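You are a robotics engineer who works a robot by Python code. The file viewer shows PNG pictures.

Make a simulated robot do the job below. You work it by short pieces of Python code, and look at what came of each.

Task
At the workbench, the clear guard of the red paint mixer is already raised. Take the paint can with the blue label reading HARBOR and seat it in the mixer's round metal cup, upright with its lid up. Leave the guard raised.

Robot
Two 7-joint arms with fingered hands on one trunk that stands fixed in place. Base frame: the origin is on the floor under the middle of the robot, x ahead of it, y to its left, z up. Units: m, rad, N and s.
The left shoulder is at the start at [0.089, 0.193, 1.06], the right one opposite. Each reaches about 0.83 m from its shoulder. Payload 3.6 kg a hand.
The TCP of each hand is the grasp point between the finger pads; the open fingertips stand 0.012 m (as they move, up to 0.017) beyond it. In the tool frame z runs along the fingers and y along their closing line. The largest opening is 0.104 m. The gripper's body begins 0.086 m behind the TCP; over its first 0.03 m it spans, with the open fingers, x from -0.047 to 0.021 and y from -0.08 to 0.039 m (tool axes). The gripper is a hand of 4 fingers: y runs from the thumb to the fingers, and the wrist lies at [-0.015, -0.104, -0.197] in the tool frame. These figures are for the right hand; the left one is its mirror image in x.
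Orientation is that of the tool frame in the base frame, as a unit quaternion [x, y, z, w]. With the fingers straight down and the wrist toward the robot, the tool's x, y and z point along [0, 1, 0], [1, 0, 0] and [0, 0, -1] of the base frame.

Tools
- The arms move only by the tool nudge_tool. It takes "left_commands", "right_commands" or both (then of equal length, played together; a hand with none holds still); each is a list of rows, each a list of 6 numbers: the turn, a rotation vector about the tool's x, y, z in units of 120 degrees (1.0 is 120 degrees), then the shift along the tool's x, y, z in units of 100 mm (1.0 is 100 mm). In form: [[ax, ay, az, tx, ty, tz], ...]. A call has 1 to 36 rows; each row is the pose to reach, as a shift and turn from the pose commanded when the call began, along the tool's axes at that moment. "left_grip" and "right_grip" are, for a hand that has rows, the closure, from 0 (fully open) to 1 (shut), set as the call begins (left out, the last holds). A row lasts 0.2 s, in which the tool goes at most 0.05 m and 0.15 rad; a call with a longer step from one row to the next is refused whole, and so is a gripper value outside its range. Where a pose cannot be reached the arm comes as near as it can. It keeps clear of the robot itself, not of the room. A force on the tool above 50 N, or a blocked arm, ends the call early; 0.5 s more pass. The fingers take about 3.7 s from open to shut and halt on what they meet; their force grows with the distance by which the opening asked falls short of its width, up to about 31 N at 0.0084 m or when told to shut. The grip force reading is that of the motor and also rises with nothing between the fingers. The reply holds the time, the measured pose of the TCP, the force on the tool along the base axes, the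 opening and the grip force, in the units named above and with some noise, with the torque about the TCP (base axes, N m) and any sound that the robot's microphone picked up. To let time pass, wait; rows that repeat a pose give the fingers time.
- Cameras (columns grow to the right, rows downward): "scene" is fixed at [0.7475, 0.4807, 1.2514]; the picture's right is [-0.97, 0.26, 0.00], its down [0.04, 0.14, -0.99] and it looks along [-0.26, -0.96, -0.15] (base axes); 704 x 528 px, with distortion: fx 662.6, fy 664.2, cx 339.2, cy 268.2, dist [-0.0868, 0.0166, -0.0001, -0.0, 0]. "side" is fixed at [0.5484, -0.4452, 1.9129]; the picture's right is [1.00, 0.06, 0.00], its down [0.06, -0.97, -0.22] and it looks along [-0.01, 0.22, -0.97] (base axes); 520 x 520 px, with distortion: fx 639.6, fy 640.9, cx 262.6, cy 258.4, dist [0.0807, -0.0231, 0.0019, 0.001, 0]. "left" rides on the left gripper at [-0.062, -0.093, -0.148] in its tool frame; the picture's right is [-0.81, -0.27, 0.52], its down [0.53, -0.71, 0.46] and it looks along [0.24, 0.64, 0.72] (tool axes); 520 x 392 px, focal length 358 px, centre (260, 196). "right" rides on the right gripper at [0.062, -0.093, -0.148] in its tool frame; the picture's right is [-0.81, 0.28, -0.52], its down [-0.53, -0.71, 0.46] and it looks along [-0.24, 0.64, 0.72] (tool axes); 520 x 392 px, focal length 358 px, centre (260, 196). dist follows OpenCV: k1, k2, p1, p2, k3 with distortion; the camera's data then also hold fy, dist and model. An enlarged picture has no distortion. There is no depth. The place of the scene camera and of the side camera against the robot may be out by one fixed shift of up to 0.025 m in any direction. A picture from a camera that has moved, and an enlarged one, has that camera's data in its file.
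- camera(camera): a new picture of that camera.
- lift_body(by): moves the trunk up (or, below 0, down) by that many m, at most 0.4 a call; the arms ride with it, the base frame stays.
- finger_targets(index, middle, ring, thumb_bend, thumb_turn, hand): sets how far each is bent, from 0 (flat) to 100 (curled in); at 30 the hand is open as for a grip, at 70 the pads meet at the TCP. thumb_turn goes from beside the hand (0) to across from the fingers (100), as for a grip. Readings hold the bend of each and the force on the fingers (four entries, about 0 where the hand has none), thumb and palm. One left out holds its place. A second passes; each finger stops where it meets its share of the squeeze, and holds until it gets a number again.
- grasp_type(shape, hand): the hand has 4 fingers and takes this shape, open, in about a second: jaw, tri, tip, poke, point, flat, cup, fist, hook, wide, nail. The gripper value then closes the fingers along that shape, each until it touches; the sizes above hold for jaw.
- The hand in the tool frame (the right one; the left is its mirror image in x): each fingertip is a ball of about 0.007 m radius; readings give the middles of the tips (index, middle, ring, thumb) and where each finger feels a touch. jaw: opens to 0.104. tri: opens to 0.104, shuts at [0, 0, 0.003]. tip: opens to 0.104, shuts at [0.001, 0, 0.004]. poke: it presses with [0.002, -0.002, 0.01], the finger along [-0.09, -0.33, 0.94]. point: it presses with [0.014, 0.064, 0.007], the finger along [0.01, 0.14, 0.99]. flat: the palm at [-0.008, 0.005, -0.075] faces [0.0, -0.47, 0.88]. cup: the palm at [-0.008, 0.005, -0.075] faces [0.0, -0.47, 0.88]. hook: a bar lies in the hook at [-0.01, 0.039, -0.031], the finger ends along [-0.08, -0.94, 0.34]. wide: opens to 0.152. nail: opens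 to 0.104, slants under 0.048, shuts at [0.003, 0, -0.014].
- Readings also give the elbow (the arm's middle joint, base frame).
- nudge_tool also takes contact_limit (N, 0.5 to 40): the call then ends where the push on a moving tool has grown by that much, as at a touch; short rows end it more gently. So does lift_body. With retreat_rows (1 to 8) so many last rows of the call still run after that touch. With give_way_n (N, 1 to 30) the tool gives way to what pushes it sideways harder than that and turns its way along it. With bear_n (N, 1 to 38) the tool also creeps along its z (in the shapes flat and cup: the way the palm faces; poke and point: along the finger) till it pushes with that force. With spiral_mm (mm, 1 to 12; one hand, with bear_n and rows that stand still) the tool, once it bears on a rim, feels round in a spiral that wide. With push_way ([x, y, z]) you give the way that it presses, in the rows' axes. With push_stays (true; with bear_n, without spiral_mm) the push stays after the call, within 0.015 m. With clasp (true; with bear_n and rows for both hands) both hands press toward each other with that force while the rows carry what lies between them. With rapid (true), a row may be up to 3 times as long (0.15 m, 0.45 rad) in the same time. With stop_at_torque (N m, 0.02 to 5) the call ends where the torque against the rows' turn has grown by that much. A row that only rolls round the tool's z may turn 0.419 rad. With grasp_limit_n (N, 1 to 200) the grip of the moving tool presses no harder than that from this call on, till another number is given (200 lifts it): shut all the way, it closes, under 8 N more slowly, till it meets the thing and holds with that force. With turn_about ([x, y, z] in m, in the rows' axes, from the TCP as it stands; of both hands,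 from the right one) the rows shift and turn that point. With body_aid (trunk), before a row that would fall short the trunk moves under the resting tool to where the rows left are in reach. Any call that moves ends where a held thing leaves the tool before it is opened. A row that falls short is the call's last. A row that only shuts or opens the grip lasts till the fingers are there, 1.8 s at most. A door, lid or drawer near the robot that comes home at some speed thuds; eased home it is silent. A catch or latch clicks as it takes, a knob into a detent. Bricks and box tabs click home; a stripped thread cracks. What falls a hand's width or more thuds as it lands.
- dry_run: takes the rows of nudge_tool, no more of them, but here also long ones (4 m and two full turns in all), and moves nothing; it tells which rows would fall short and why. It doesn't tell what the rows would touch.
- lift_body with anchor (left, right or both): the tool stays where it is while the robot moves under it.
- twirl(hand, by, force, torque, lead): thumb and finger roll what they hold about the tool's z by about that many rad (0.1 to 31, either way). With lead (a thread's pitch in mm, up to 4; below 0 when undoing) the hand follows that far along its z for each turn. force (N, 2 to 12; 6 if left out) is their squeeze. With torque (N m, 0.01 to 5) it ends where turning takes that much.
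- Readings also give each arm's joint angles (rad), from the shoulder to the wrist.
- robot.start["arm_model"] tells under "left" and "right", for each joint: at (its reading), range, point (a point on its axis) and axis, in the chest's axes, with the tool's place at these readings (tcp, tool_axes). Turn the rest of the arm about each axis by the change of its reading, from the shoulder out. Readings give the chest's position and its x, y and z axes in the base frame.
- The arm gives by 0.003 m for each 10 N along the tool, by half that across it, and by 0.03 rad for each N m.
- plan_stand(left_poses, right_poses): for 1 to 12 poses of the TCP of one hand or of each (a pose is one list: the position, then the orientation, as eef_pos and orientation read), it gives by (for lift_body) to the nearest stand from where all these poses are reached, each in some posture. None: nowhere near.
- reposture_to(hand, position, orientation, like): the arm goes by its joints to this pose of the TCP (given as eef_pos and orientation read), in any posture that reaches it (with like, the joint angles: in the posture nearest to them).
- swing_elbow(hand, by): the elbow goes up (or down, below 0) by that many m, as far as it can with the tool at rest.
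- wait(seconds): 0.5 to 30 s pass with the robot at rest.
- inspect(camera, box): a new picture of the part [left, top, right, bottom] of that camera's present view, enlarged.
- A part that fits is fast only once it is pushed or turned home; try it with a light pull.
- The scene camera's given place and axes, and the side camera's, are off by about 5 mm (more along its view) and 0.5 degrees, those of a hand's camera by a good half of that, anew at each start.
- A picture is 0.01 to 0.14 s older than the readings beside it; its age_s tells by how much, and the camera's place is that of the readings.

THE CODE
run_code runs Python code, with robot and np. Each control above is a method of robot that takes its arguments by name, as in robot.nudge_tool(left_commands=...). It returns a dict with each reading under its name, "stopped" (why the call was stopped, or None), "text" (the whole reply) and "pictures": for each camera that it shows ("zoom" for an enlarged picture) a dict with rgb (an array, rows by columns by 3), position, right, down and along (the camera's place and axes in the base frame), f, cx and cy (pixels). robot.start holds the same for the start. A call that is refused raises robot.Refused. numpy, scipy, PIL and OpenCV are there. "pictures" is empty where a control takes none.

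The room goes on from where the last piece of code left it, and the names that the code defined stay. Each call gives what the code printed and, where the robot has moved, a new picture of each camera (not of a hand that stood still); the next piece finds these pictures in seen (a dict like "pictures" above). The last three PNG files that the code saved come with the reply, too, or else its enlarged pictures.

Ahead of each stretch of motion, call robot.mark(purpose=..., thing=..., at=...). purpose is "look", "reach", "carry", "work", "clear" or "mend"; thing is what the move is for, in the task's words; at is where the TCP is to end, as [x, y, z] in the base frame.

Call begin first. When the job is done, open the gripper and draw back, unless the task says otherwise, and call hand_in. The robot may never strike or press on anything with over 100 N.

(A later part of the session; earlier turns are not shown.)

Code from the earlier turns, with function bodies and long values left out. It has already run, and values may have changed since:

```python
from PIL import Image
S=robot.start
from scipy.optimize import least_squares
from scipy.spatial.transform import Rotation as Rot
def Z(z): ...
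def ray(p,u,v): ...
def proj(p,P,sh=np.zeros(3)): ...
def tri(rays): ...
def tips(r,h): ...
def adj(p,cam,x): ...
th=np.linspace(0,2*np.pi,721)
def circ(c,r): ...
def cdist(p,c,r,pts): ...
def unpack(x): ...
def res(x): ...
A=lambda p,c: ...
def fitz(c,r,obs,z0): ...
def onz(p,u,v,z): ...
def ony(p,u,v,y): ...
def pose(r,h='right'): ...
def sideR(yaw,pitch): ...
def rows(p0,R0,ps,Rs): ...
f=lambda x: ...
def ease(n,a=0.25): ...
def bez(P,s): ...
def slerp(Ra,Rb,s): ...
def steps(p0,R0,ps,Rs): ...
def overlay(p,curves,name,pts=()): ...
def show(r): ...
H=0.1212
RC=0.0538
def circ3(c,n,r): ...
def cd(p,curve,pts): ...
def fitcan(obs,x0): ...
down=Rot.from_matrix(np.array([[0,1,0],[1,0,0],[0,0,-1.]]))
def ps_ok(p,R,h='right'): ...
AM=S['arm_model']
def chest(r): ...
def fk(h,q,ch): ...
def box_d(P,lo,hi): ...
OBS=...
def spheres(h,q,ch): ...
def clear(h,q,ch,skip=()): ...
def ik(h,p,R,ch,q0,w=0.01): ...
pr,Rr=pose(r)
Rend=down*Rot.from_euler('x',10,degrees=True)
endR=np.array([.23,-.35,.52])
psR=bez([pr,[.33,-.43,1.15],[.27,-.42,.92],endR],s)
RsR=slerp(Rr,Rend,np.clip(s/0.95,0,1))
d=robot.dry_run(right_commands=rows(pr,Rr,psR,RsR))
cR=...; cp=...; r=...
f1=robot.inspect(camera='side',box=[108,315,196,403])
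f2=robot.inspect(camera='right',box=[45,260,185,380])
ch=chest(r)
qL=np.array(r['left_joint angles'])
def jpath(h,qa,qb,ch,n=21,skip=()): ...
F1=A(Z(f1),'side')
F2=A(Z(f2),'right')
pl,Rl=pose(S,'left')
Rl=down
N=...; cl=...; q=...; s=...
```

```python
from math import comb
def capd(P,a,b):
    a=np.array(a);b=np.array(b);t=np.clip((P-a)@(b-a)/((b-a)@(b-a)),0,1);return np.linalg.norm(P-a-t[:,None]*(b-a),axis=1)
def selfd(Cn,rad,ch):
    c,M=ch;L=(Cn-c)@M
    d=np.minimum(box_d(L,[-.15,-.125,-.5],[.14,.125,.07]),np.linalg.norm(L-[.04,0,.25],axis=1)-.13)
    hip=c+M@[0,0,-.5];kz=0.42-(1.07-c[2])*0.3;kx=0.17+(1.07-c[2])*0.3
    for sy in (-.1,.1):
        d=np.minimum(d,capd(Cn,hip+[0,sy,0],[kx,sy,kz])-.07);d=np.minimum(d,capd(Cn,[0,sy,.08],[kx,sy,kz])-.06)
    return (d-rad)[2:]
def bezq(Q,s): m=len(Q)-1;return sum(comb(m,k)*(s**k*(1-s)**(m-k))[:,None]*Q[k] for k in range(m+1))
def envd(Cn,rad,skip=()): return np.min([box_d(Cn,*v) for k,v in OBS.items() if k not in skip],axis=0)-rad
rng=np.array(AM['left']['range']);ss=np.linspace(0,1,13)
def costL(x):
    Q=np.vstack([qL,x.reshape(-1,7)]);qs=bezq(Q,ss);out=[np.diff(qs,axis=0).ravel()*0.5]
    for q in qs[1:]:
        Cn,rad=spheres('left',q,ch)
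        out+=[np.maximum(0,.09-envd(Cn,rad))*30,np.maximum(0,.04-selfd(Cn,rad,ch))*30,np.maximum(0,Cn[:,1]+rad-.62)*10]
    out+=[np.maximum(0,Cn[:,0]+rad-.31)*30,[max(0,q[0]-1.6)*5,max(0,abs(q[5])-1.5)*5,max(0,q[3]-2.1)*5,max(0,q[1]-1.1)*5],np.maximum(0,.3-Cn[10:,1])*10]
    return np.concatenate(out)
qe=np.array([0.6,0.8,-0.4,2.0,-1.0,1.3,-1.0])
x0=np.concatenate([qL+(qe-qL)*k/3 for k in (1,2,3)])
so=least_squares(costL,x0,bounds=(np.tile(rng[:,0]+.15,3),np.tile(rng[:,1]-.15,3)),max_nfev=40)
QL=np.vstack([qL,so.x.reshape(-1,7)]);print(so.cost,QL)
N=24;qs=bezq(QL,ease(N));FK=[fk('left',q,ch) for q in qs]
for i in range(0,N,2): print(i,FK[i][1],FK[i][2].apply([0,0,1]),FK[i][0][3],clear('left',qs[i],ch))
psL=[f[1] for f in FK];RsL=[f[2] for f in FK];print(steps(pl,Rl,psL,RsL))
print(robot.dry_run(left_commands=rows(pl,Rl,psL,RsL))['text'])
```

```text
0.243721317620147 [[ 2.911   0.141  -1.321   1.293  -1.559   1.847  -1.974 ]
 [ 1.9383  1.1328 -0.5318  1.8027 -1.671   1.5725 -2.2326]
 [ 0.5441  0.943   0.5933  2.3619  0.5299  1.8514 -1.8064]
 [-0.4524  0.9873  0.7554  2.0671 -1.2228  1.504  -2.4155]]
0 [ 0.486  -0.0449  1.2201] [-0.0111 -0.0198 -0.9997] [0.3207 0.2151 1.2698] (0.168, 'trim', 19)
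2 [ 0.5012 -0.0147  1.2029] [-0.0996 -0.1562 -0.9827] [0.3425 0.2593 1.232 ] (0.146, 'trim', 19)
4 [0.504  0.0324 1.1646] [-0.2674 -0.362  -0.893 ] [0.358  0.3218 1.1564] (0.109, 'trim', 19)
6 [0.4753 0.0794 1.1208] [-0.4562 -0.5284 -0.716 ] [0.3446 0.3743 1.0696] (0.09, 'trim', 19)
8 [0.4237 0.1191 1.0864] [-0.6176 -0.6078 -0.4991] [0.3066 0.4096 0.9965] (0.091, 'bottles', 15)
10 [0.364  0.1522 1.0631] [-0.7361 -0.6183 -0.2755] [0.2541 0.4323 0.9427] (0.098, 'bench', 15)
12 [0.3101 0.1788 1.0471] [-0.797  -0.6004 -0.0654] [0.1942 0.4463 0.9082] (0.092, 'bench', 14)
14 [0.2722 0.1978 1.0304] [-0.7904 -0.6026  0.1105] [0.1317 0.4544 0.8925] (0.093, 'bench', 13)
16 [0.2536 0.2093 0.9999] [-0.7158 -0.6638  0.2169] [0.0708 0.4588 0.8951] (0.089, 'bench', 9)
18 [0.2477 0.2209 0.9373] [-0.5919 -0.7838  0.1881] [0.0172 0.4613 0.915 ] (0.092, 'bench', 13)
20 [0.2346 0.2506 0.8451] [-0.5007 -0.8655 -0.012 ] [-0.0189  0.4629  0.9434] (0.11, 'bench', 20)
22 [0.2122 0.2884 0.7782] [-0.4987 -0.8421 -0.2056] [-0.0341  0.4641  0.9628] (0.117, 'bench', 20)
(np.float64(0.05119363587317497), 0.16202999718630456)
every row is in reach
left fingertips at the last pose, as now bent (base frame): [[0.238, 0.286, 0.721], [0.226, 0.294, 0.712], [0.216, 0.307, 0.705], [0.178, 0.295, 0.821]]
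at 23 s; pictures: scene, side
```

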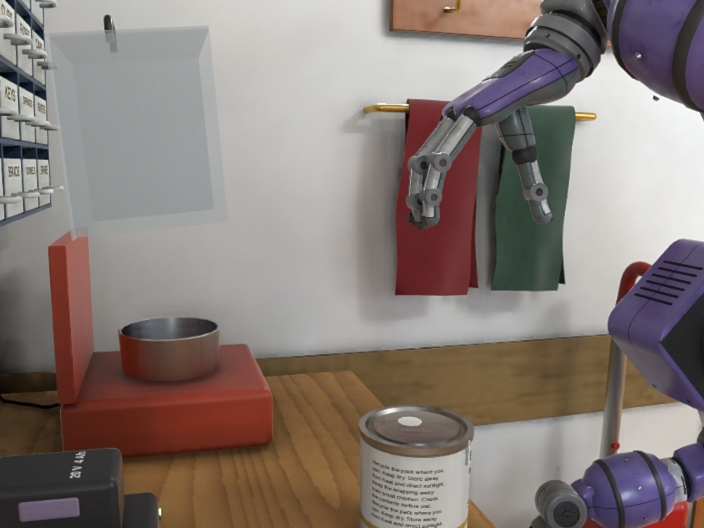

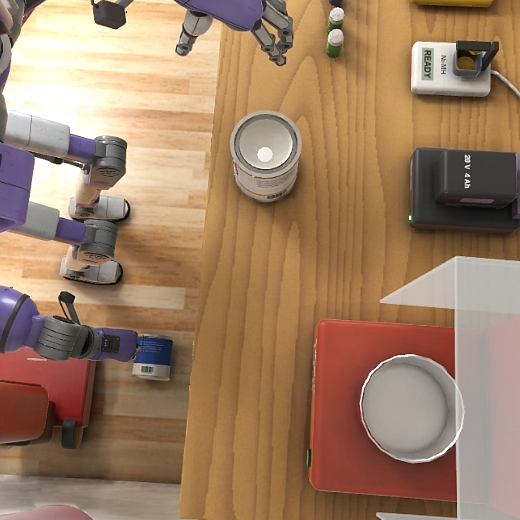

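```python
def costL(x):
    Q=np.vstack([qL,x.reshape(-1,7)]);qs=bezq(Q,ss);out=[np.diff(qs,axis=0).ravel()*0.5];Rp=Rl;tp=pl
    for q in qs[1:]:
        Cn,rad=spheres('left',q,ch);_,t,R=fk('left',q,ch)
        out+=[np.maximum(0,.08-envd(Cn,rad))*30,np.maximum(0,.05-selfd(Cn,rad,ch))*30,np.maximum(0,Cn[:,1]+rad-.62)*10,(Rp.inv()*R).as_rotvec()*1.5,(t-tp)*2];Rp=R;tp=t
    out+=[np.maximum(0,Cn[:,0]+rad-.32)*30,[max(0,q[0]-1.6)*5,max(0,abs(q[5])-1.4)*5,max(0,q[3]-2.2)*5,max(0,q[1]-1.0)*5,max(0,abs(q[6])-1.5)*5],np.maximum(0,.32-Cn[10:,1])*10]
    return np.concatenate(out)
qe=np.array([0.0,0.5,-0.4,2.1,-0.7,1.0,0.0])
x0=np.concatenate([qL+(qe-qL)*k/3 for k in (1,2,3)]);x0[1]=1.0;x0[8]=1.0;x0[9]=-1.3
so=least_squares(costL,x0,bounds=(np.tile(rng[:,0]+.1,3),np.tile(rng[:,1]-.1,3)),max_nfev=40)
QL=np.vstack([qL,so.x.reshape(-1,7)]);print(so.cost,QL)
N=26;qs=bezq(QL,ease(N));FK=[fk('left',q,ch) for q in qs]
for i in range(1,N,2): print(i,FK[i][1],FK[i][2].apply([0,0,1]),FK[i][0][3],clear('left',qs[i],ch))
psL=[f[1] for f in FK];RsL=[f[2] for f in FK];print(steps(pl,Rl,psL,RsL))
print(robot.dry_run(left_commands=rows(pl,Rl,psL,RsL))['text'])
```

```text
1.3382490732519605 [[ 2.911   0.141  -1.321   1.293  -1.559   1.847  -1.974 ]
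 [ 2.2673  2.4656 -0.8271  2.4133 -0.4562  1.9071 -2.0379]
 [ 1.0444  2.4654 -1.4938  2.0231 -0.6214  1.897  -2.5107]
 [ 0.6287  1.0242 -0.9429  1.2078 -1.5959  1.4023 -1.5154]]
1 [ 0.4843 -0.0022  1.2184] [-0.0823 -0.0812 -0.9933] [0.3211 0.2565 1.2608] (0.165, 'trim', 19)
3 [0.4706 0.1152 1.1868] [-0.2601 -0.2676 -0.9278] [0.3044 0.3677 1.2059] (0.179, 'bottles', 19)
5 [0.4179 0.235  1.1149] [-0.4263 -0.4534 -0.7828] [0.2311 0.4646 1.1252] (0.117, 'bottles', 15)
7 [0.3418 0.305  1.0431] [-0.5355 -0.5918 -0.6026] [0.1306 0.503  1.0774] (0.07, 'bench', 15)
9 [0.273  0.3367 0.9952] [-0.5823 -0.6947 -0.4222] [0.0498 0.5032 1.0771] (0.088, 'bench', 14)
11 [0.2246 0.3543 0.963 ] [-0.5757 -0.7713 -0.2715] [0.0086 0.4924 1.1041] (0.134, 'bench', 13)
13 [0.196  0.3723 0.9307] [-0.5415 -0.8224 -0.1745] [0.0067 0.4862 1.1326] (0.15, 'bench', 20)
15 [0.1794 0.3952 0.8846] [-0.5125 -0.8477 -0.1373] [0.0329 0.49   1.1417] (0.1, 'bench', 20)
17 [0.1669 0.4191 0.8154] [-0.509  -0.8473 -0.1516] [0.0709 0.5002 1.118 ] (0.077, 'bench', 20)
19 [0.1539 0.4311 0.7182] [-0.5224 -0.8271 -0.2076] [0.1033 0.5059 1.0565] (0.082, 'bench', 20)
21 [0.1413 0.413  0.6048] [-0.5104 -0.8076 -0.2955] [0.1164 0.4922 0.9713] (0.094, 'bench', 20)
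23 [0.1338 0.3724 0.5173] [-0.4565 -0.8062 -0.3764] [0.1134 0.4628 0.9025] (0.105, 'bench', 20)
25 [0.1317 0.3509 0.4863] [-0.4236 -0.809  -0.4074] [0.1102 0.4471 0.8779] (0.11, 'bench', 20)
(np.float64(0.07534121101012294), 0.15381624208438485)
every row is in reach
left fingertips at the last pose, as now bent (base frame): [[0.099, 0.381, 0.449], [0.087, 0.381, 0.461], [0.076, 0.385, 0.474], [0.166, 0.314, 0.518]]
at 23 s; pictures: scene, side
```

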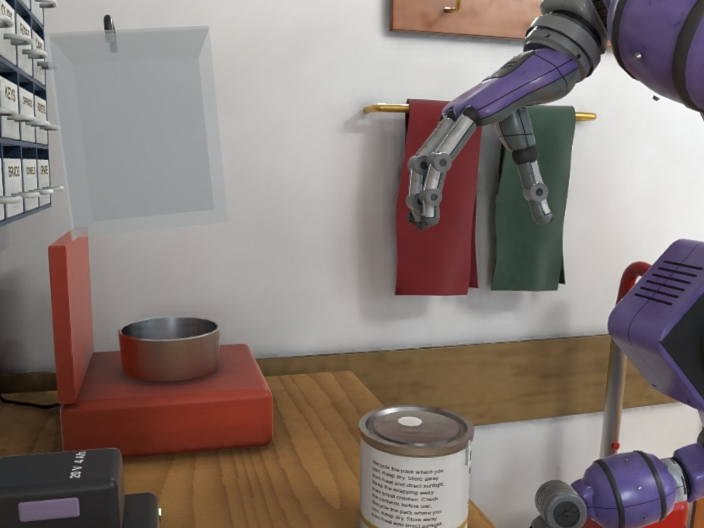

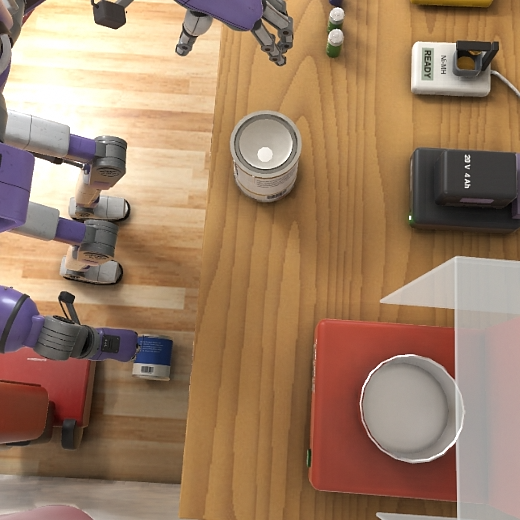

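```python
def mirrorR(R): return Rot.from_matrix(np.diag([1,-1,1.])@R.as_matrix()@np.diag([-1,1,1.]))
cands={}
for f_ in (0.3,0.5,0.7):
  for endL in (np.array([.25,.44,.92]),np.array([.23,.40,.75])):
    N=22;s=ease(N);RLe=slerp(down,mirrorR(sideR(16,20)),[f_])[0]
    psL=bez([pl,[.42,.30,1.22],[.25,.47,1.12],endL],s);RsL=slerp(Rl,RLe,np.sin(np.clip(s/0.8,0,1)*np.pi/2))
    q=r['left_joint angles'];cl=[]
    for i in range(N):
        q,e=ik('left',psL[i],RsL[i],ch,q);cl.append((clear('left',q,ch),round(e,3)))
    print(f_,endL,min(cl),max(c[1] for c in cl),q,fk('left',q,ch)[0][[3,5]].ravel(),steps(pl,Rl,psL,RsL))
    print('   ',robot.dry_run(left_commands=rows(pl,Rl,psL,RsL))['text'].split('\n')[0]);cands[(f_,endL[2])]=(psL,RsL)
```

```text
0.3 [0.25 0.44 0.92] ((0.091, 'bench', 15), np.float64(0.126)) 0.126 [ 2.9471  2.5456 -1.5328  2.3645 -1.5253  1.5294 -2.8703] [-0.0854  0.3921  0.8925  0.1087  0.4726  1.0917] (np.float64(0.03933102823255567), 0.05195670628269506)
    left hand would fall short: row 21, 22 (row 21: joint 1, 2 at its end (1 is at the shoulder); short by 0.013 m and 0.0 rad; another posture of the arm reaches the last pose; with body_aid the robot looks for a place from which the rows are in reach)
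0.3 [0.23 0.4  0.75] ((0.066, 'bench', 15), np.float64(0.3)) 0.3 [ 1.9787  2.5147 -2.216   2.3765 -1.7834  0.0603 -2.982 ] [-0.1484  0.3948  1.0901  0.0754  0.4274  0.9093] (np.float64(0.04691603829736257), 0.05195670628269506)
    left hand would fall short: row 16, 17, 18, 19, 20, 21, 22 (row 16: joint 1, 2, 4 at its end (1 is at the shoulder); short by 0.006 m and 0.0 rad; another posture of the arm reaches the last pose; with body_aid the robot looks for a place from which the rows are in reach)
0.5 [0.25 0.44 0.92] ((0.093, 'bench', 15), np.float64(0.41)) 0.41 [ 2.9471  2.5456 -1.5307  2.3452 -1.5424  1.4804 -2.5978] [-0.0854  0.3921  0.8925  0.1071  0.4779  1.091 ] (np.float64(0.03933102823255567), 0.08659451047115857)
    left hand would fall short: row 19, 20, 21, 22 (row 19: joint 1, 2 at its end (1 is at the shoulder); short by 0.023 m and 0.0 rad; another posture of the arm reaches the last pose; with body_aid the robot looks for a place from which the rows are in reach)
0.5 [0.23 0.4  0.75] ((0.098, 'bench', 15), np.float64(0.355)) 0.355 [ 0.6908  1.9807 -1.7911  2.321  -1.4277 -1.1738 -2.7979] [0.0749 0.4904 1.1571 0.0474 0.4195 0.8777] (np.float64(0.04691603829736257), 0.08659451047115857)
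    left hand would fall short: row 15, 16, 17, 18, 19, 20, 21, 22 (row 15: joint 1, 2, 4 at its end (1 is at the shoulder); short by 0.007 m and 0.0 rad; another posture of the arm reaches the last pose; with body_aid the robot looks for a place from which the rows are in reach)
0.7 [0.25 0.44 0.92] ((0.098, 'bench', 19), np.float64(0.692)) 0.692 [ 2.9471  2.5456 -1.5255  2.3853 -1.6199  1.4515 -2.2526] [-0.0855  0.3921  0.8926  0.1087  0.4667  1.094 ] (np.float64(0.03933102823255567), 0.12123231465962175)
    left hand would fall short: row 18, 19, 20, 21, 22 (row 18: joint 1, 2, 4 at its end (1 is at the shoulder); short by 0.037 m and 0.0 rad; another posture of the arm reaches the last pose; with body_aid the robot looks for a place from which the rows are in reach)
0.7 [0.23 0.4  0.75] ((0.101, 'bench', 19), np.float64(0.629)) 0.629 [ 1.5799  2.08   -2.4895  2.2813 -1.5315 -1.0101 -2.6482] [-0.0366  0.4739  1.1176  0.0276  0.3994  0.8453] (np.float64(0.04691603829736257), 0.12123231465962175)
    left hand would fall short: row 12, 13, 14, 15, 16, 17, 18, 19, 20, 21, 22 (row 12: joint 4 at its end (1 is at the shoulder); short by 0.044 m and 0.07 rad; another posture of the arm reaches the last pose; with body_aid the robot looks for a place from which the rows are in reach)
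at 23 s; pictures: scene, side
```

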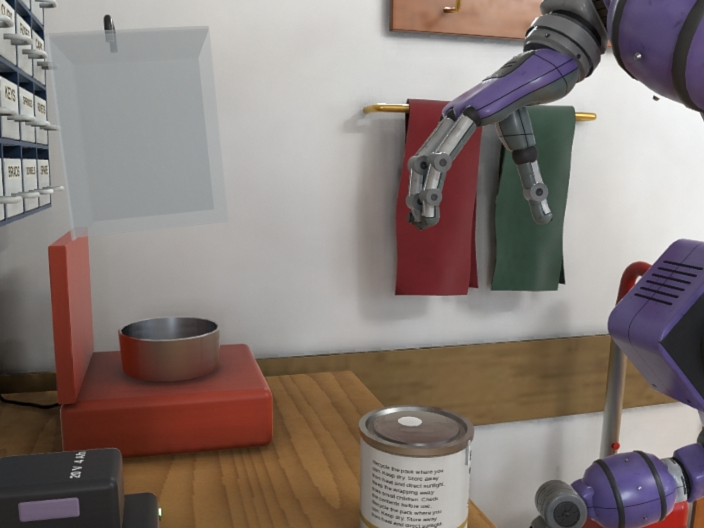

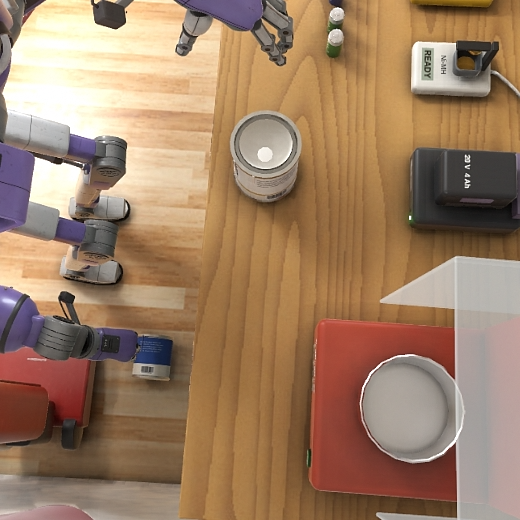

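```python
import itertools
qr=np.array([0.87,0.72,1.04,2.41,1.09,-1.9,0.99]);Pm,tm,Rm=fk('right',qr,ch)
best=min(((np.linalg.norm(fk('left',qr*np.array([1,1,a,1,b,c,d_]),ch)[1]-tm*[1,-1,1])+(fk('left',qr*np.array([1,1,a,1,b,c,d_]),ch)[2].inv()*mirrorR(Rm)).magnitude(),(1,1,a,1,b,c,d_)) for a,b,c,d_ in itertools.product((1,-1),repeat=4)))
print(best);MS=np.array(best[1])
qe=np.array([0.1,0.5,0.9,2.2,0.9,-1.4,0.2])*MS
x0=np.concatenate([np.array([1.8,1.0,0.0,1.9,0.5,-1.7,1.6])*MS,np.array([0.8,0.9,1.0,2.3,1.0,-1.85,1.0])*MS,qe])
so=least_squares(costL,x0,bounds=(np.tile(rng[:,0]+.1,3),np.tile(rng[:,1]-.1,3)),max_nfev=40)
QL=np.vstack([qL,so.x.reshape(-1,7)]);print(so.cost,QL)
N=26;qs=bezq(QL,ease(N));FK=[fk('left',q,ch) for q in qs]
for i in range(1,N,2): print(i,FK[i][1],FK[i][2].apply([0,0,1]),FK[i][0][3],clear('left',qs[i],ch))
psL=[f[1] for f in FK];RsL=[f[2] for f in FK];print(steps(pl,Rl,psL,RsL))
print(robot.dry_run(left_commands=rows(pl,Rl,psL,RsL))['text'])
```

```text
(np.float64(0.0009009512465465815), (1, 1, 1, 1, 1, 1, 1))
0.5152494690317678 [[ 2.911   0.141  -1.321   1.293  -1.559   1.847  -1.974 ]
 [ 2.266   1.3343 -0.9054  1.8544 -1.7905  1.5771 -2.2829]
 [ 1.4207  0.9891  0.7433  2.2189 -0.7066  1.5717 -1.6124]
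 [ 1.6014  1.0086  0.822   1.9254 -0.9275  1.41   -1.5047]]
1 [ 0.4958 -0.0263  1.2206] [-0.0095 -0.0486 -0.9988] [0.324  0.2334 1.2634] (0.169, 'trim', 19)
3 [0.518  0.0288 1.2116] [-0.0313 -0.18   -0.9832] [0.3341 0.2928 1.228 ] (0.168, 'trim', 19)
5 [0.5238 0.0882 1.1986] [-0.047  -0.3603 -0.9316] [0.3304 0.3563 1.1753] (0.181, 'trim', 19)
7 [0.5065 0.1325 1.1956] [-0.0455 -0.5354 -0.8434] [0.3124 0.4027 1.1259] (0.193, 'bottles', 19)
9 [0.4732 0.1622 1.206 ] [-0.0381 -0.6803 -0.7319] [0.2896 0.4322 1.0882] (0.19, 'bench', 4)
11 [0.4297 0.1822 1.2252] [-0.0397 -0.7937 -0.607 ] [0.2682 0.4501 1.0604] (0.183, 'bench', 4)
13 [0.3812 0.198  1.2479] [-0.0569 -0.8782 -0.4749] [0.251  0.4605 1.0392] (0.182, 'bench', 4)
15 [0.3323 0.2142 1.2703] [-0.0866 -0.937  -0.3385] [0.2385 0.4658 1.0219] (0.182, 'bench', 4)
17 [0.2871 0.2341 1.2915] [-0.1203 -0.9726 -0.199 ] [0.23   0.4679 1.0075] (0.182, 'bench', 4)
19 [0.2495 0.2592 1.3126] [-0.1496 -0.9871 -0.0577] [0.2252 0.4682 0.9971] (0.182, 'bench', 4)
21 [0.2242 0.2877 1.3343] [-0.1661 -0.9834  0.0735] [0.2237 0.4679 0.9927] (0.181, 'bench', 4)
23 [0.2134 0.311  1.3524] [-0.1668 -0.972   0.1656] [0.224  0.468  0.9939] (0.181, 'bench', 4)
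25 [0.2113 0.32   1.3598] [-0.1638 -0.9664  0.1983] [0.2243 0.4682 0.9954] (0.182, 'bench', 4)
(np.float64(0.032234664451521684), 0.10021754765663214)
every row is in reach
left fingertips at the last pose, as now bent (base frame): [[0.263, 0.313, 1.386], [0.269, 0.308, 1.371], [0.276, 0.308, 1.355], [0.155, 0.323, 1.34]]
at 23 s; pictures: scene, side
```

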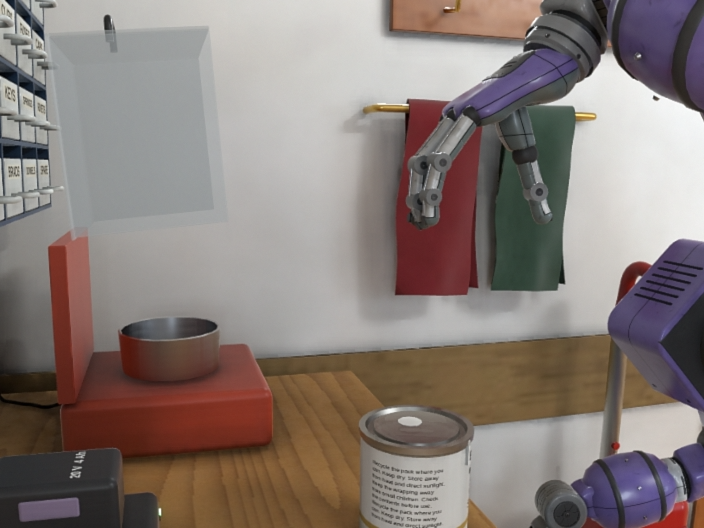

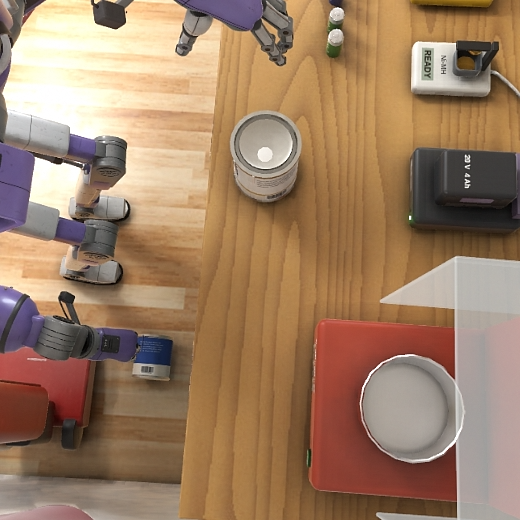

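```python
def costL(x):
    Q=np.vstack([qL,x.reshape(-1,7)]);qs=bezq(Q,ss);out=[np.diff(qs,axis=0).ravel()*0.5];Rp=Rl;tp=pl
    for q in qs[1:]:
        Cn,rad=spheres('left',q,ch);_,t,R=fk('left',q,ch)
        out+=[np.maximum(0,.08-envd(Cn,rad))*30,np.maximum(0,.05-selfd(Cn,rad,ch))*30,np.maximum(0,Cn[:,1]+rad-.62)*10,(Rp.inv()*R).as_rotvec()*2.5,(t-tp)*2];Rp=R;tp=t
    out+=[np.maximum(0,Cn[:,0]+rad-.32)*30,[max(0,q[0]-1.0)*5,max(0,abs(q[5])-1.6)*5,max(0,q[3]-2.2)*5,max(0,q[1]-0.8)*5,max(0,abs(q[6])-2.6)*5,max(0,abs(q[4])-2.5)*5,max(0,t[2]-.9)*10],np.maximum(0,.32-Cn[10:,1])*10]
    return np.concatenate(out)
x0=np.array([2.0,1.0,-0.3,1.9,-1.7,1.8,-2.1, 1.0,0.9,0.9,2.2,-2.0,1.8,-2.3, 0.4,0.6,1.0,2.1,-2.2,1.5,-2.5])
so=least_squares(costL,x0,bounds=(np.tile(rng[:,0]+.1,3),np.tile(rng[:,1]-.1,3)),max_nfev=40)
QL=np.vstack([qL,so.x.reshape(-1,7)]);print(so.cost,QL)
qs=bezq(QL,np.linspace(0,1,201));TT=np.array([fk('left',q,ch)[1] for q in qs]);L=np.r_[0,np.cumsum(np.linalg.norm(np.diff(TT,axis=0),axis=1)+0.05*np.linalg.norm(np.diff(qs,axis=0),axis=1))]
N=24;qs=bezq(QL,np.interp(ease(N),L/L[-1],np.linspace(0,1,201)));FK=[fk('left',q,ch) for q in qs]
for i in range(1,N,2): print(i,FK[i][1],FK[i][2].apply([0,0,1]),FK[i][0][3],clear('left',qs[i],ch))
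psL=[f[1] for f in FK];RsL=[f[2] for f in FK];print(steps(pl,Rl,psL,RsL))
print(robot.dry_run(left_commands=rows(pl,Rl,psL,RsL))['text'])
```

```text
0.6245215852047085 [[ 2.911   0.141  -1.321   1.293  -1.559   1.847  -1.974 ]
 [ 2.2772  1.5719 -1.1021  2.2426 -2.2601  1.9071 -2.4606]
 [-0.0719  1.323   1.9541  2.221  -1.4998  1.9071 -2.2146]
 [-0.314   0.6724  1.6162  2.21   -1.5693  1.6071 -2.615 ]]
1 [ 0.4933 -0.0283  1.2198] [ 0.0072 -0.0033 -1.    ] [0.3213 0.2258 1.2678] (0.169, 'trim', 19)
3 [0.5164 0.0284 1.2082] [ 0.0189 -0.0166 -0.9997] [0.3302 0.2725 1.2437] (0.17, 'trim', 19)
5 [0.5362 0.1041 1.1794] [ 0.0219 -0.056  -0.9982] [0.3336 0.334  1.1962] (0.184, 'bottles', 19)
7 [0.5401 0.1789 1.1399] [ 0.0244 -0.1199 -0.9925] [0.3209 0.3902 1.1347] (0.143, 'bottles', 19)
9 [0.5262 0.2484 1.0999] [ 0.0409 -0.1875 -0.9814] [0.2889 0.434  1.0733] (0.103, 'bottles', 19)
11 [0.4956 0.3105 1.0675] [ 0.0756 -0.2353 -0.969 ] [0.2408 0.4647 1.0236] (0.08, 'bottles', 19)
13 [0.4524 0.3603 1.0462] [ 0.1196 -0.261  -0.9579] [0.1837 0.4832 0.9891] (0.111, 'bottles', 19)
15 [0.4032 0.3962 1.0291] [ 0.1564 -0.2975 -0.9418] [0.1215 0.489  0.9627] (0.102, 'bench', 19)
17 [0.3498 0.4303 1.0046] [ 0.1775 -0.3445 -0.9218] [0.0491 0.4802 0.9414] (0.08, 'bench', 19)
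19 [0.2924 0.4635 0.9702] [ 0.1762 -0.367  -0.9134] [-0.028   0.4542  0.9329] (0.083, 'bench', 15)
21 [0.251  0.4799 0.9299] [ 0.1546 -0.39   -0.9077] [-0.0778  0.4228  0.9279] (0.1, 'bench', 15)
23 [0.2385 0.4817 0.9112] [ 0.1442 -0.4062 -0.9023] [-0.0916  0.4099  0.9243] (0.109, 'bench', 15)
(np.float64(0.04295197809950186), 0.06300293938239514)
every row is in reach
left fingertips at the last pose, as now bent (base frame): [[0.288, 0.509, 0.903], [0.279, 0.522, 0.895], [0.27, 0.536, 0.892], [0.191, 0.446, 0.917]]
at 23 s; pictures: scene, side
```

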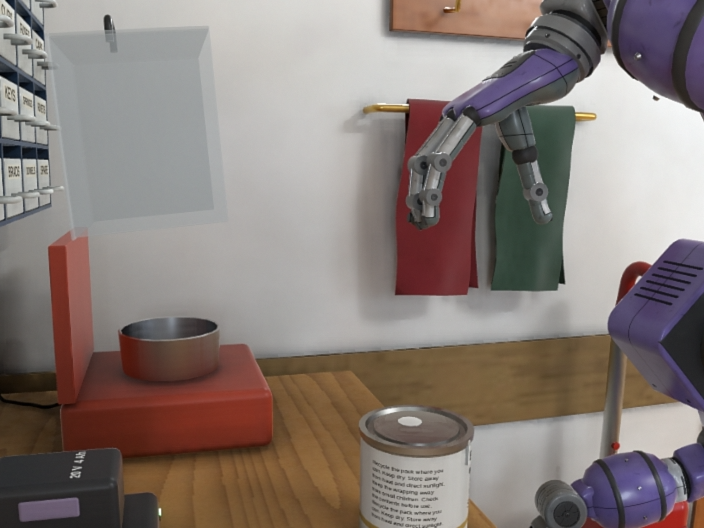

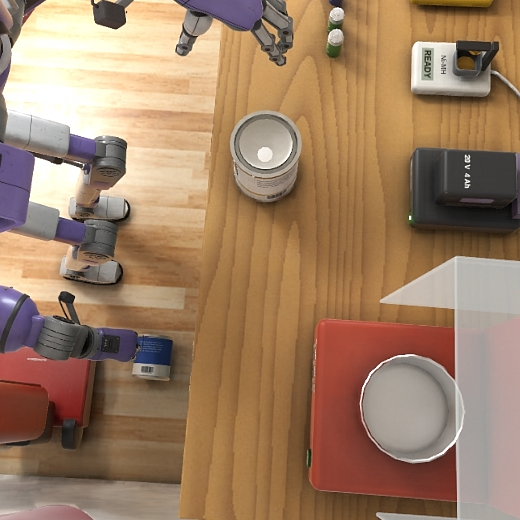

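```python
c1=robot.camera(camera='left');LP=A(c1['pictures']['left'],'left')
psL=np.array(psL)
overlay(LP,[],'o1.png',[[p[0],p[1],.9] for p in psL[:21]])
print(onz(LP,155,350,.9),onz(LP,82,391,.9),onz(LP,20,391,.9),onz(LP,120,300,.9))
u=ease(N);psL2=psL+np.c_[0*u,0*u,0.06*np.sin(np.pi*u**1.5)]
print(steps(pl,Rl,psL2,RsL));print(robot.dry_run(left_commands=rows(pl,Rl,psL2,RsL))['text'])
c5=robot.inspect(camera='left',box=[0,270,200,392]);Image.fromarray(np.array(Z(c5)['rgb']).astype('uint8')).save('o2.png')
```

```text
[0.644  0.3211 0.9   ] [0.6455 0.5014 0.9   ] [0.7174 0.6939 0.9   ] [0.7791 0.4004 0.9   ]
(np.float64(0.04353779297876941), 0.06300293938239514)
every row is in reach
left fingertips at the last pose, as now bent (base frame): [[0.288, 0.509, 0.903], [0.279, 0.522, 0.895], [0.27, 0.536, 0.892], [0.191, 0.446, 0.917]]
at 23 s; pictures: scene, side, o1.png, o2.png
```

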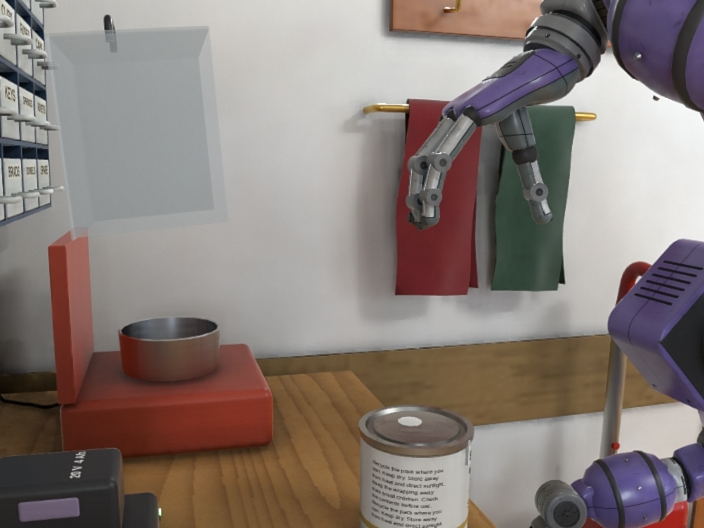

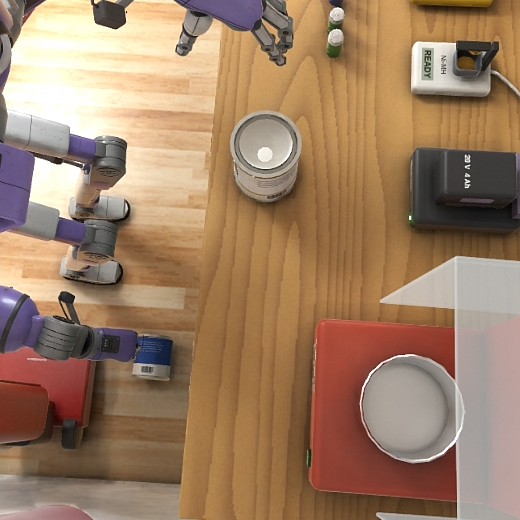

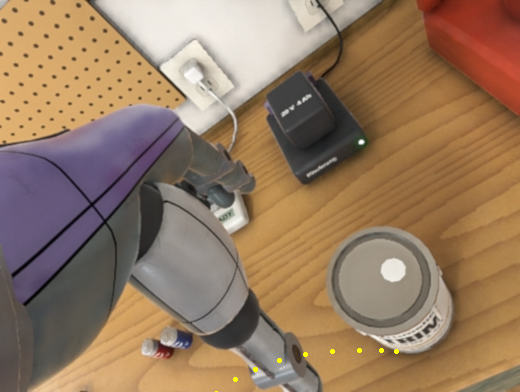

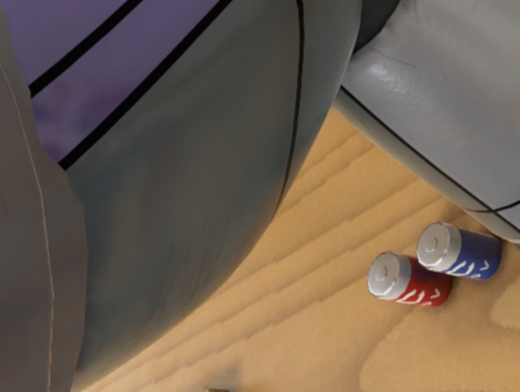

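```python
robot.mark(purpose='mend',thing='paint can with the blue HARBOR label',at=[float(v) for v in psL2[-1]])
r=robot.nudge_tool(left_commands=rows(pl,Rl,psL2,RsL));print(r['text'])
Cn,rad=spheres('left',r['left_joint angles'],chest(r));print('left max x',(Cn[:,0]+rad).max())
if r['stopped'] is None and (Cn[:,0]+rad).max()<0.35:
    robot.mark(purpose='mend',thing='paint can with the blue HARBOR label',at=[0.219,-0.337,0.045])
    r=robot.lift_body(by=-0.13);print(r['text'])
```

```text
t: 28.1
left_eef_pos: [0.2382, 0.4816, 0.9119]
left_orientation: [0.43, 0.875, -0.155, 0.159]
left_wrist_force: [0.5, 0.2, -0.2]
left_moment: [-0.01, 0.0, 0.01]
left_finger_gap: 0.1036
left_grasp_force: 0.1
left_shape: jaw
left_bend: [30.0, 30.0, 30.0, 30.0, 97.0]
left_finger forces: [0.0, 0.0, 0.1, 0.0, 0.0, 0.0]
left_fingertips: [[-0.0061, 0.0581, 0.0033], [0.0104, 0.0592, 0.0043], [0.0288, 0.06, 0.0002], [0.0006, -0.0587, 0.0023]]
left_joint angles: [2.615, 2.482, -1.494, 2.21, -1.494, 1.428, -2.618]
left_elbow: [-0.1194, 0.4075, 0.964]
right_eef_pos: [0.2292, -0.3488, 0.5232]
right_orientation: [0.705, 0.704, -0.062, -0.061]
right_wrist_force: [-0.4, -0.6, 0.3]
right_moment: [-0.02, 0.0, 0.01]
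right_finger_gap: 0.0
right_grasp_force: 3.0
right_shape: wide
right_bend: [70.0, 71.0, 71.0, 71.0, 100.0]
right_finger forces: [0.0, 0.0, 0.0, 0.0, 0.0, 0.0]
right_fingertips: [[0.007, 0.0045, 0.0046], [-0.0106, 0.0047, 0.0025], [-0.0273, 0.0038, 0.0009], [-0.0015, -0.0041, 0.0026]]
right_joint angles: [-0.166, 0.25, 0.41, 1.998, 0.62, -0.883, -0.326]
right_elbow: [-0.1048, -0.2784, 0.8233]
left joints allow a turn about the tool's z of: [0.349, -5.76]
trunk travel left (down, up): [-0.289, 0.247]
chest position: [0.0728, 0.0002, 1.0716]
chest axes: [[0.8211, 0.0, -0.5708], [0.0, 1.0, 0.0], [0.5708, 0.0, 0.8211]]
left max x 0.320693634488445
t: 30.2
left_eef_pos: [0.238, 0.4802, 0.7825]
left_orientation: [0.43, 0.875, -0.155, 0.159]
left_wrist_force: [-0.4, 0.4, 0.5]
left_moment: [0.02, -0.01, -0.02]
left_finger_gap: 0.1036
left_grasp_force: 0.0
left_shape: jaw
left_bend: [30.0, 30.0, 30.0, 30.0, 97.0]
left_finger forces: [0.0, 0.0, 0.1, 0.0, 0.1, 0.0]
left_fingertips: [[-0.0061, 0.0581, 0.0033], [0.0104, 0.0592, 0.0043], [0.0288, 0.06, 0.0002], [0.0006, -0.0587, 0.0023]]
left_joint angles: [2.775, 2.56, -1.433, 2.215, -1.456, 1.515, -2.688]
left_elbow: [-0.0995, 0.3905, 0.8175]
right_eef_pos: [0.2306, -0.3503, 0.3927]
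right_orientation: [0.705, 0.704, -0.062, -0.061]
right_wrist_force: [-0.1, -0.1, -0.2]
right_moment: [0.03, 0.0, 0.0]
right_finger_gap: 0.0
right_grasp_force: 3.1
right_shape: wide
right_bend: [70.0, 71.0, 71.0, 71.0, 100.0]
right_finger forces: [0.0, 0.0, 0.0, 0.1, 0.1, 0.0]
right_fingertips: [[0.0063, 0.0047, 0.004], [-0.0106, 0.0047, 0.0025], [-0.0273, 0.0038, 0.0009], [-0.0006, -0.0033, 0.0025]]
right_joint angles: [-0.244, 0.483, 0.283, 2.028, 0.571, -0.656, -0.021]
right_elbow: [-0.089, -0.3478, 0.752]
trunk travel left (down, up): [-0.159, 0.377]
chest position: [0.1056, -0.0011, 0.9405]
chest axes: [[0.7456, 0.0, -0.6664], [0.0, 1.0, 0.0], [0.6664, 0.0, 0.7456]]
at 30 s; pictures: scene, right, left, side
```

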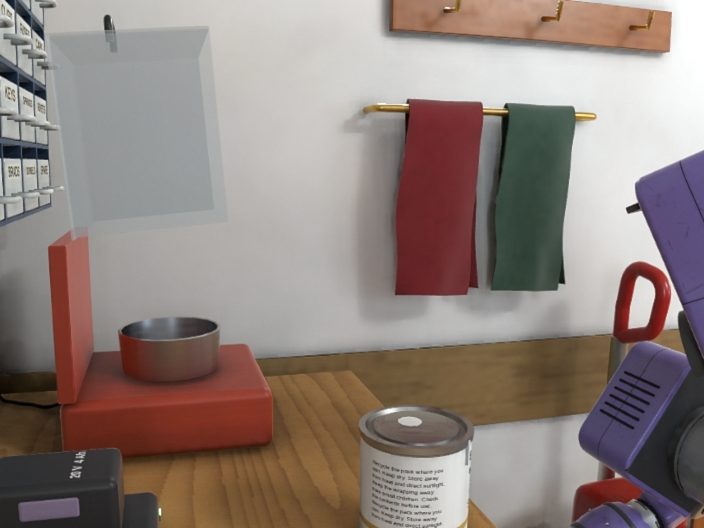

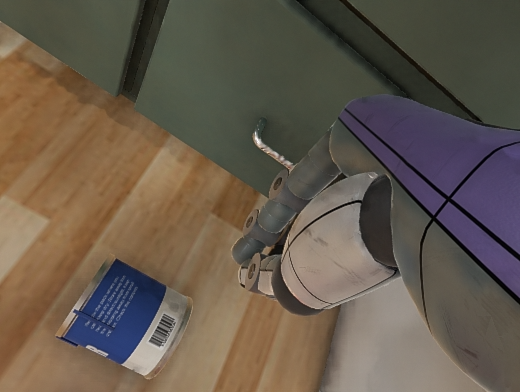

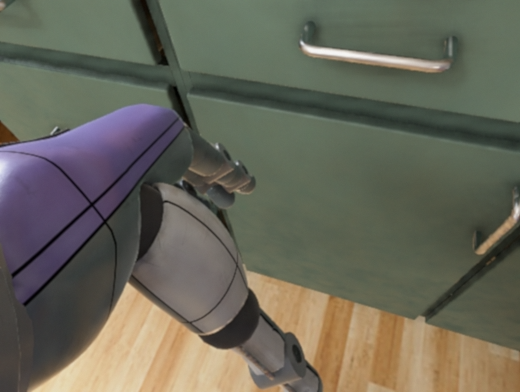

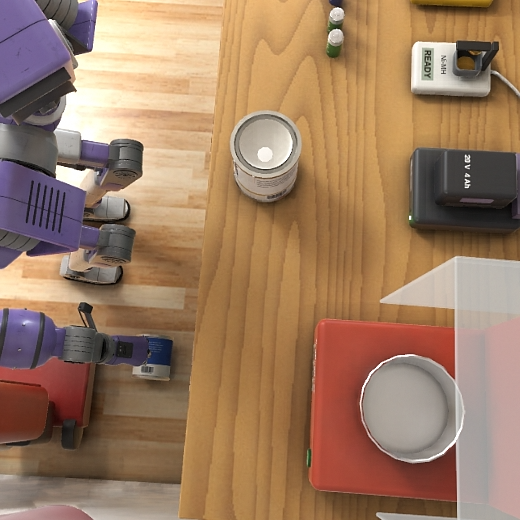

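```python
SCn=A(seen['scene'],'scene');SDn=A(seen['side'],'side')
print('head front',ony(SCn,627,210,-.06),ony(SCn,627,210,0),onz(SDn,76,88,1.22))
print('vac body edge',onz(SDn,0,383,.62),onz(SDn,48,388,.35))
fc=np.array([0.219,-0.347,0.054])
Rf=Rot.from_euler('z',-0.7,degrees=True)*down*Rot.from_euler('x',20,degrees=True)
gf=fc+Rf.apply([0.008,0,0.006])
cp=cp+[0,0,-0.13]
tgt=np.array([gf[0],gf[1],0.245]);N=12;s=ease(N)
ps=bez([cp,tgt],s);Rs=slerp(cR,Rf,s)
d=robot.dry_run(right_commands=rows(cp,cR,ps,Rs));print(d['text'])
r=robot.nudge_tool(right_commands=rows(cp,cR,ps,Rs),right_grip=0.0);cp=tgt.copy();cR=Rf;show(r);print(gf,tgt)
```

```text
head front [ 0.3231 -0.06    1.2228] [0.3714 0.     1.2271] [ 0.3009 -0.1085  1.22  ]
vac body edge [ 0.0255 -0.4473  0.62  ] [ 0.0319 -0.4495  0.35  ]
every row is in reach
right fingertips at the last pose, as now bent (base frame): [[0.219, -0.333, 0.242], [0.219, -0.35, 0.243], [0.219, -0.366, 0.245], [0.212, -0.34, 0.247]]
stopped None
t: 32.9
right_eef_pos: [0.2158, -0.3395, 0.247]
right_orientation: [0.7, 0.692, -0.124, -0.125]
right_wrist_force: [-0.4, -0.2, 0.1]
right_moment: [0.0, 0.03, -0.02]
right_finger_gap: 0.1511
right_grasp_force: 0.1
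right_shape: wide
right_bend: [14.0, 16.0, 12.0, 0.0, 100.0]
right_finger forces: [0.0, 0.1, 0.0, 0.0, 0.1, 0.1]
right_fingertips: [[0.0054, 0.0819, -0.0148], [-0.0111, 0.0827, -0.0132], [-0.0273, 0.0835, -0.0172], [0.0002, -0.083, -0.0154]]
right_joint angles: [0.136, 0.426, 0.014, 1.436, 0.52, -0.572, -0.108]
right_elbow: [-0.0115, -0.32, 0.6776]
right joints allow a turn about the tool's z of: [0.524, -1.92]
trunk travel left (down, up): [-0.159, 0.377]
chest position: [0.1057, -0.0011, 0.9405]
chest axes: [[0.7455, 0.0, -0.6665], [0.0, 1.0, 0.0], [0.6665, 0.0, 0.7455]]
[ 0.217  -0.339   0.0484] [ 0.217 -0.339  0.245]
at 33 s; pictures: scene, right, side
```

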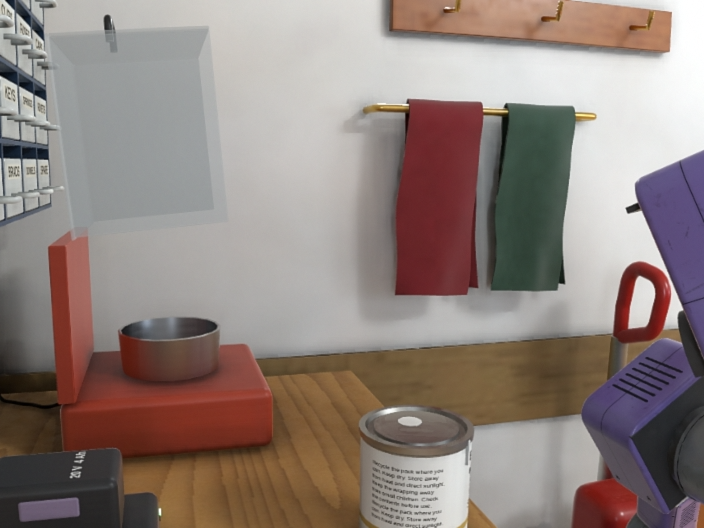

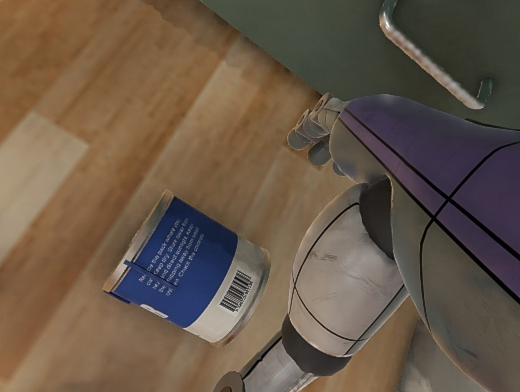

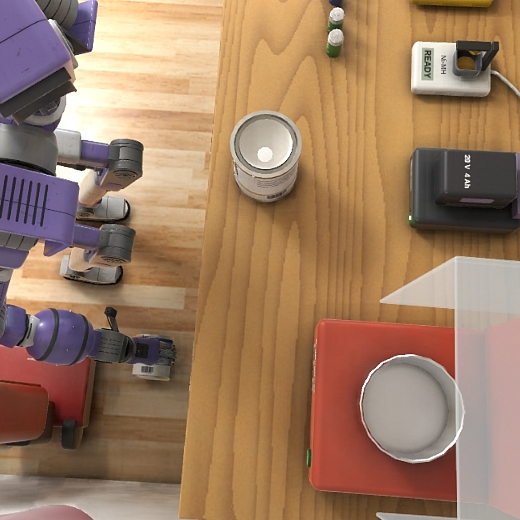

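```python
f3=robot.inspect(camera='right',box=[95,180,280,355])
r=robot.lift_body(by=-0.11);print(r['text']);cp=cp+[0,0,-0.11]
f4=robot.inspect(camera='right',box=[90,150,350,392])
ax=Rot.from_euler('z',-0.7,degrees=True).apply([0,1,0])
def circy(c,n,r):
    n=np.array(n)/np.linalg.norm(n);a=np.cross([0,0,1],n);a/=np.linalg.norm(a);b=np.cross(n,a)
    return np.array(c)+r*(np.cos(th)[:,None]*a+np.sin(th)[:,None]*b)
cv=[circy(fc+ax*H/2,ax,RC),circy(fc-ax*H/2,ax,RC)]
overlay(A(Z(f3),'right'),cv,'o1.png');overlay(A(Z(f4),'right'),cv,'o2.png')
```

```text
t: 34.8
left_eef_pos: [0.2501, 0.482, 0.6665]
left_orientation: [0.428, 0.878, -0.164, 0.139]
left_wrist_force: [0.3, -0.6, 0.6]
left_moment: [-0.01, -0.01, 0.02]
left_finger_gap: 0.1036
left_grasp_force: 0.1
left_shape: jaw
left_bend: [30.0, 30.0, 30.0, 30.0, 97.0]
left_finger forces: [0.0, 0.0, 0.1, 0.1, 0.1, 0.0]
left_fingertips: [[-0.0061, 0.0581, 0.0033], [0.0104, 0.0592, 0.0043], [0.0288, 0.06, 0.0002], [0.0006, -0.0587, 0.0023]]
left_joint angles: [2.96, 2.56, -1.388, 2.204, -1.473, 1.681, -2.704]
left_elbow: [-0.0548, 0.3869, 0.6803]
right_eef_pos: [0.2157, -0.3388, 0.1365]
right_orientation: [0.701, 0.691, -0.124, -0.125]
right_wrist_force: [-0.3, 0.5, 0.9]
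right_moment: [-0.01, 0.01, 0.01]
right_finger_gap: 0.1511
right_grasp_force: 0.1
right_shape: wide
right_bend: [14.0, 16.0, 12.0, 0.0, 100.0]
right_finger forces: [0.0, 0.1, 0.0, 0.0, 0.1, 0.1]
right_fingertips: [[0.0054, 0.0819, -0.0148], [-0.0111, 0.0827, -0.0132], [-0.0273, 0.0835, -0.0172], [0.0002, -0.083, -0.0154]]
right_joint angles: [0.12, 0.511, -0.058, 1.506, 0.469, -0.492, 0.059]
right_elbow: [0.0007, -0.3435, 0.5798]
trunk travel left (down, up): [-0.049, 0.487]
chest position: [0.1402, -0.0004, 0.8224]
chest axes: [[0.6791, 0.0, -0.734], [0.0, 1.0, 0.0], [0.734, 0.0, 0.6791]]
the left hand was carried 0.013 m aside
at 35 s; pictures: scene, right, left, side, o1.png, o2.png
```

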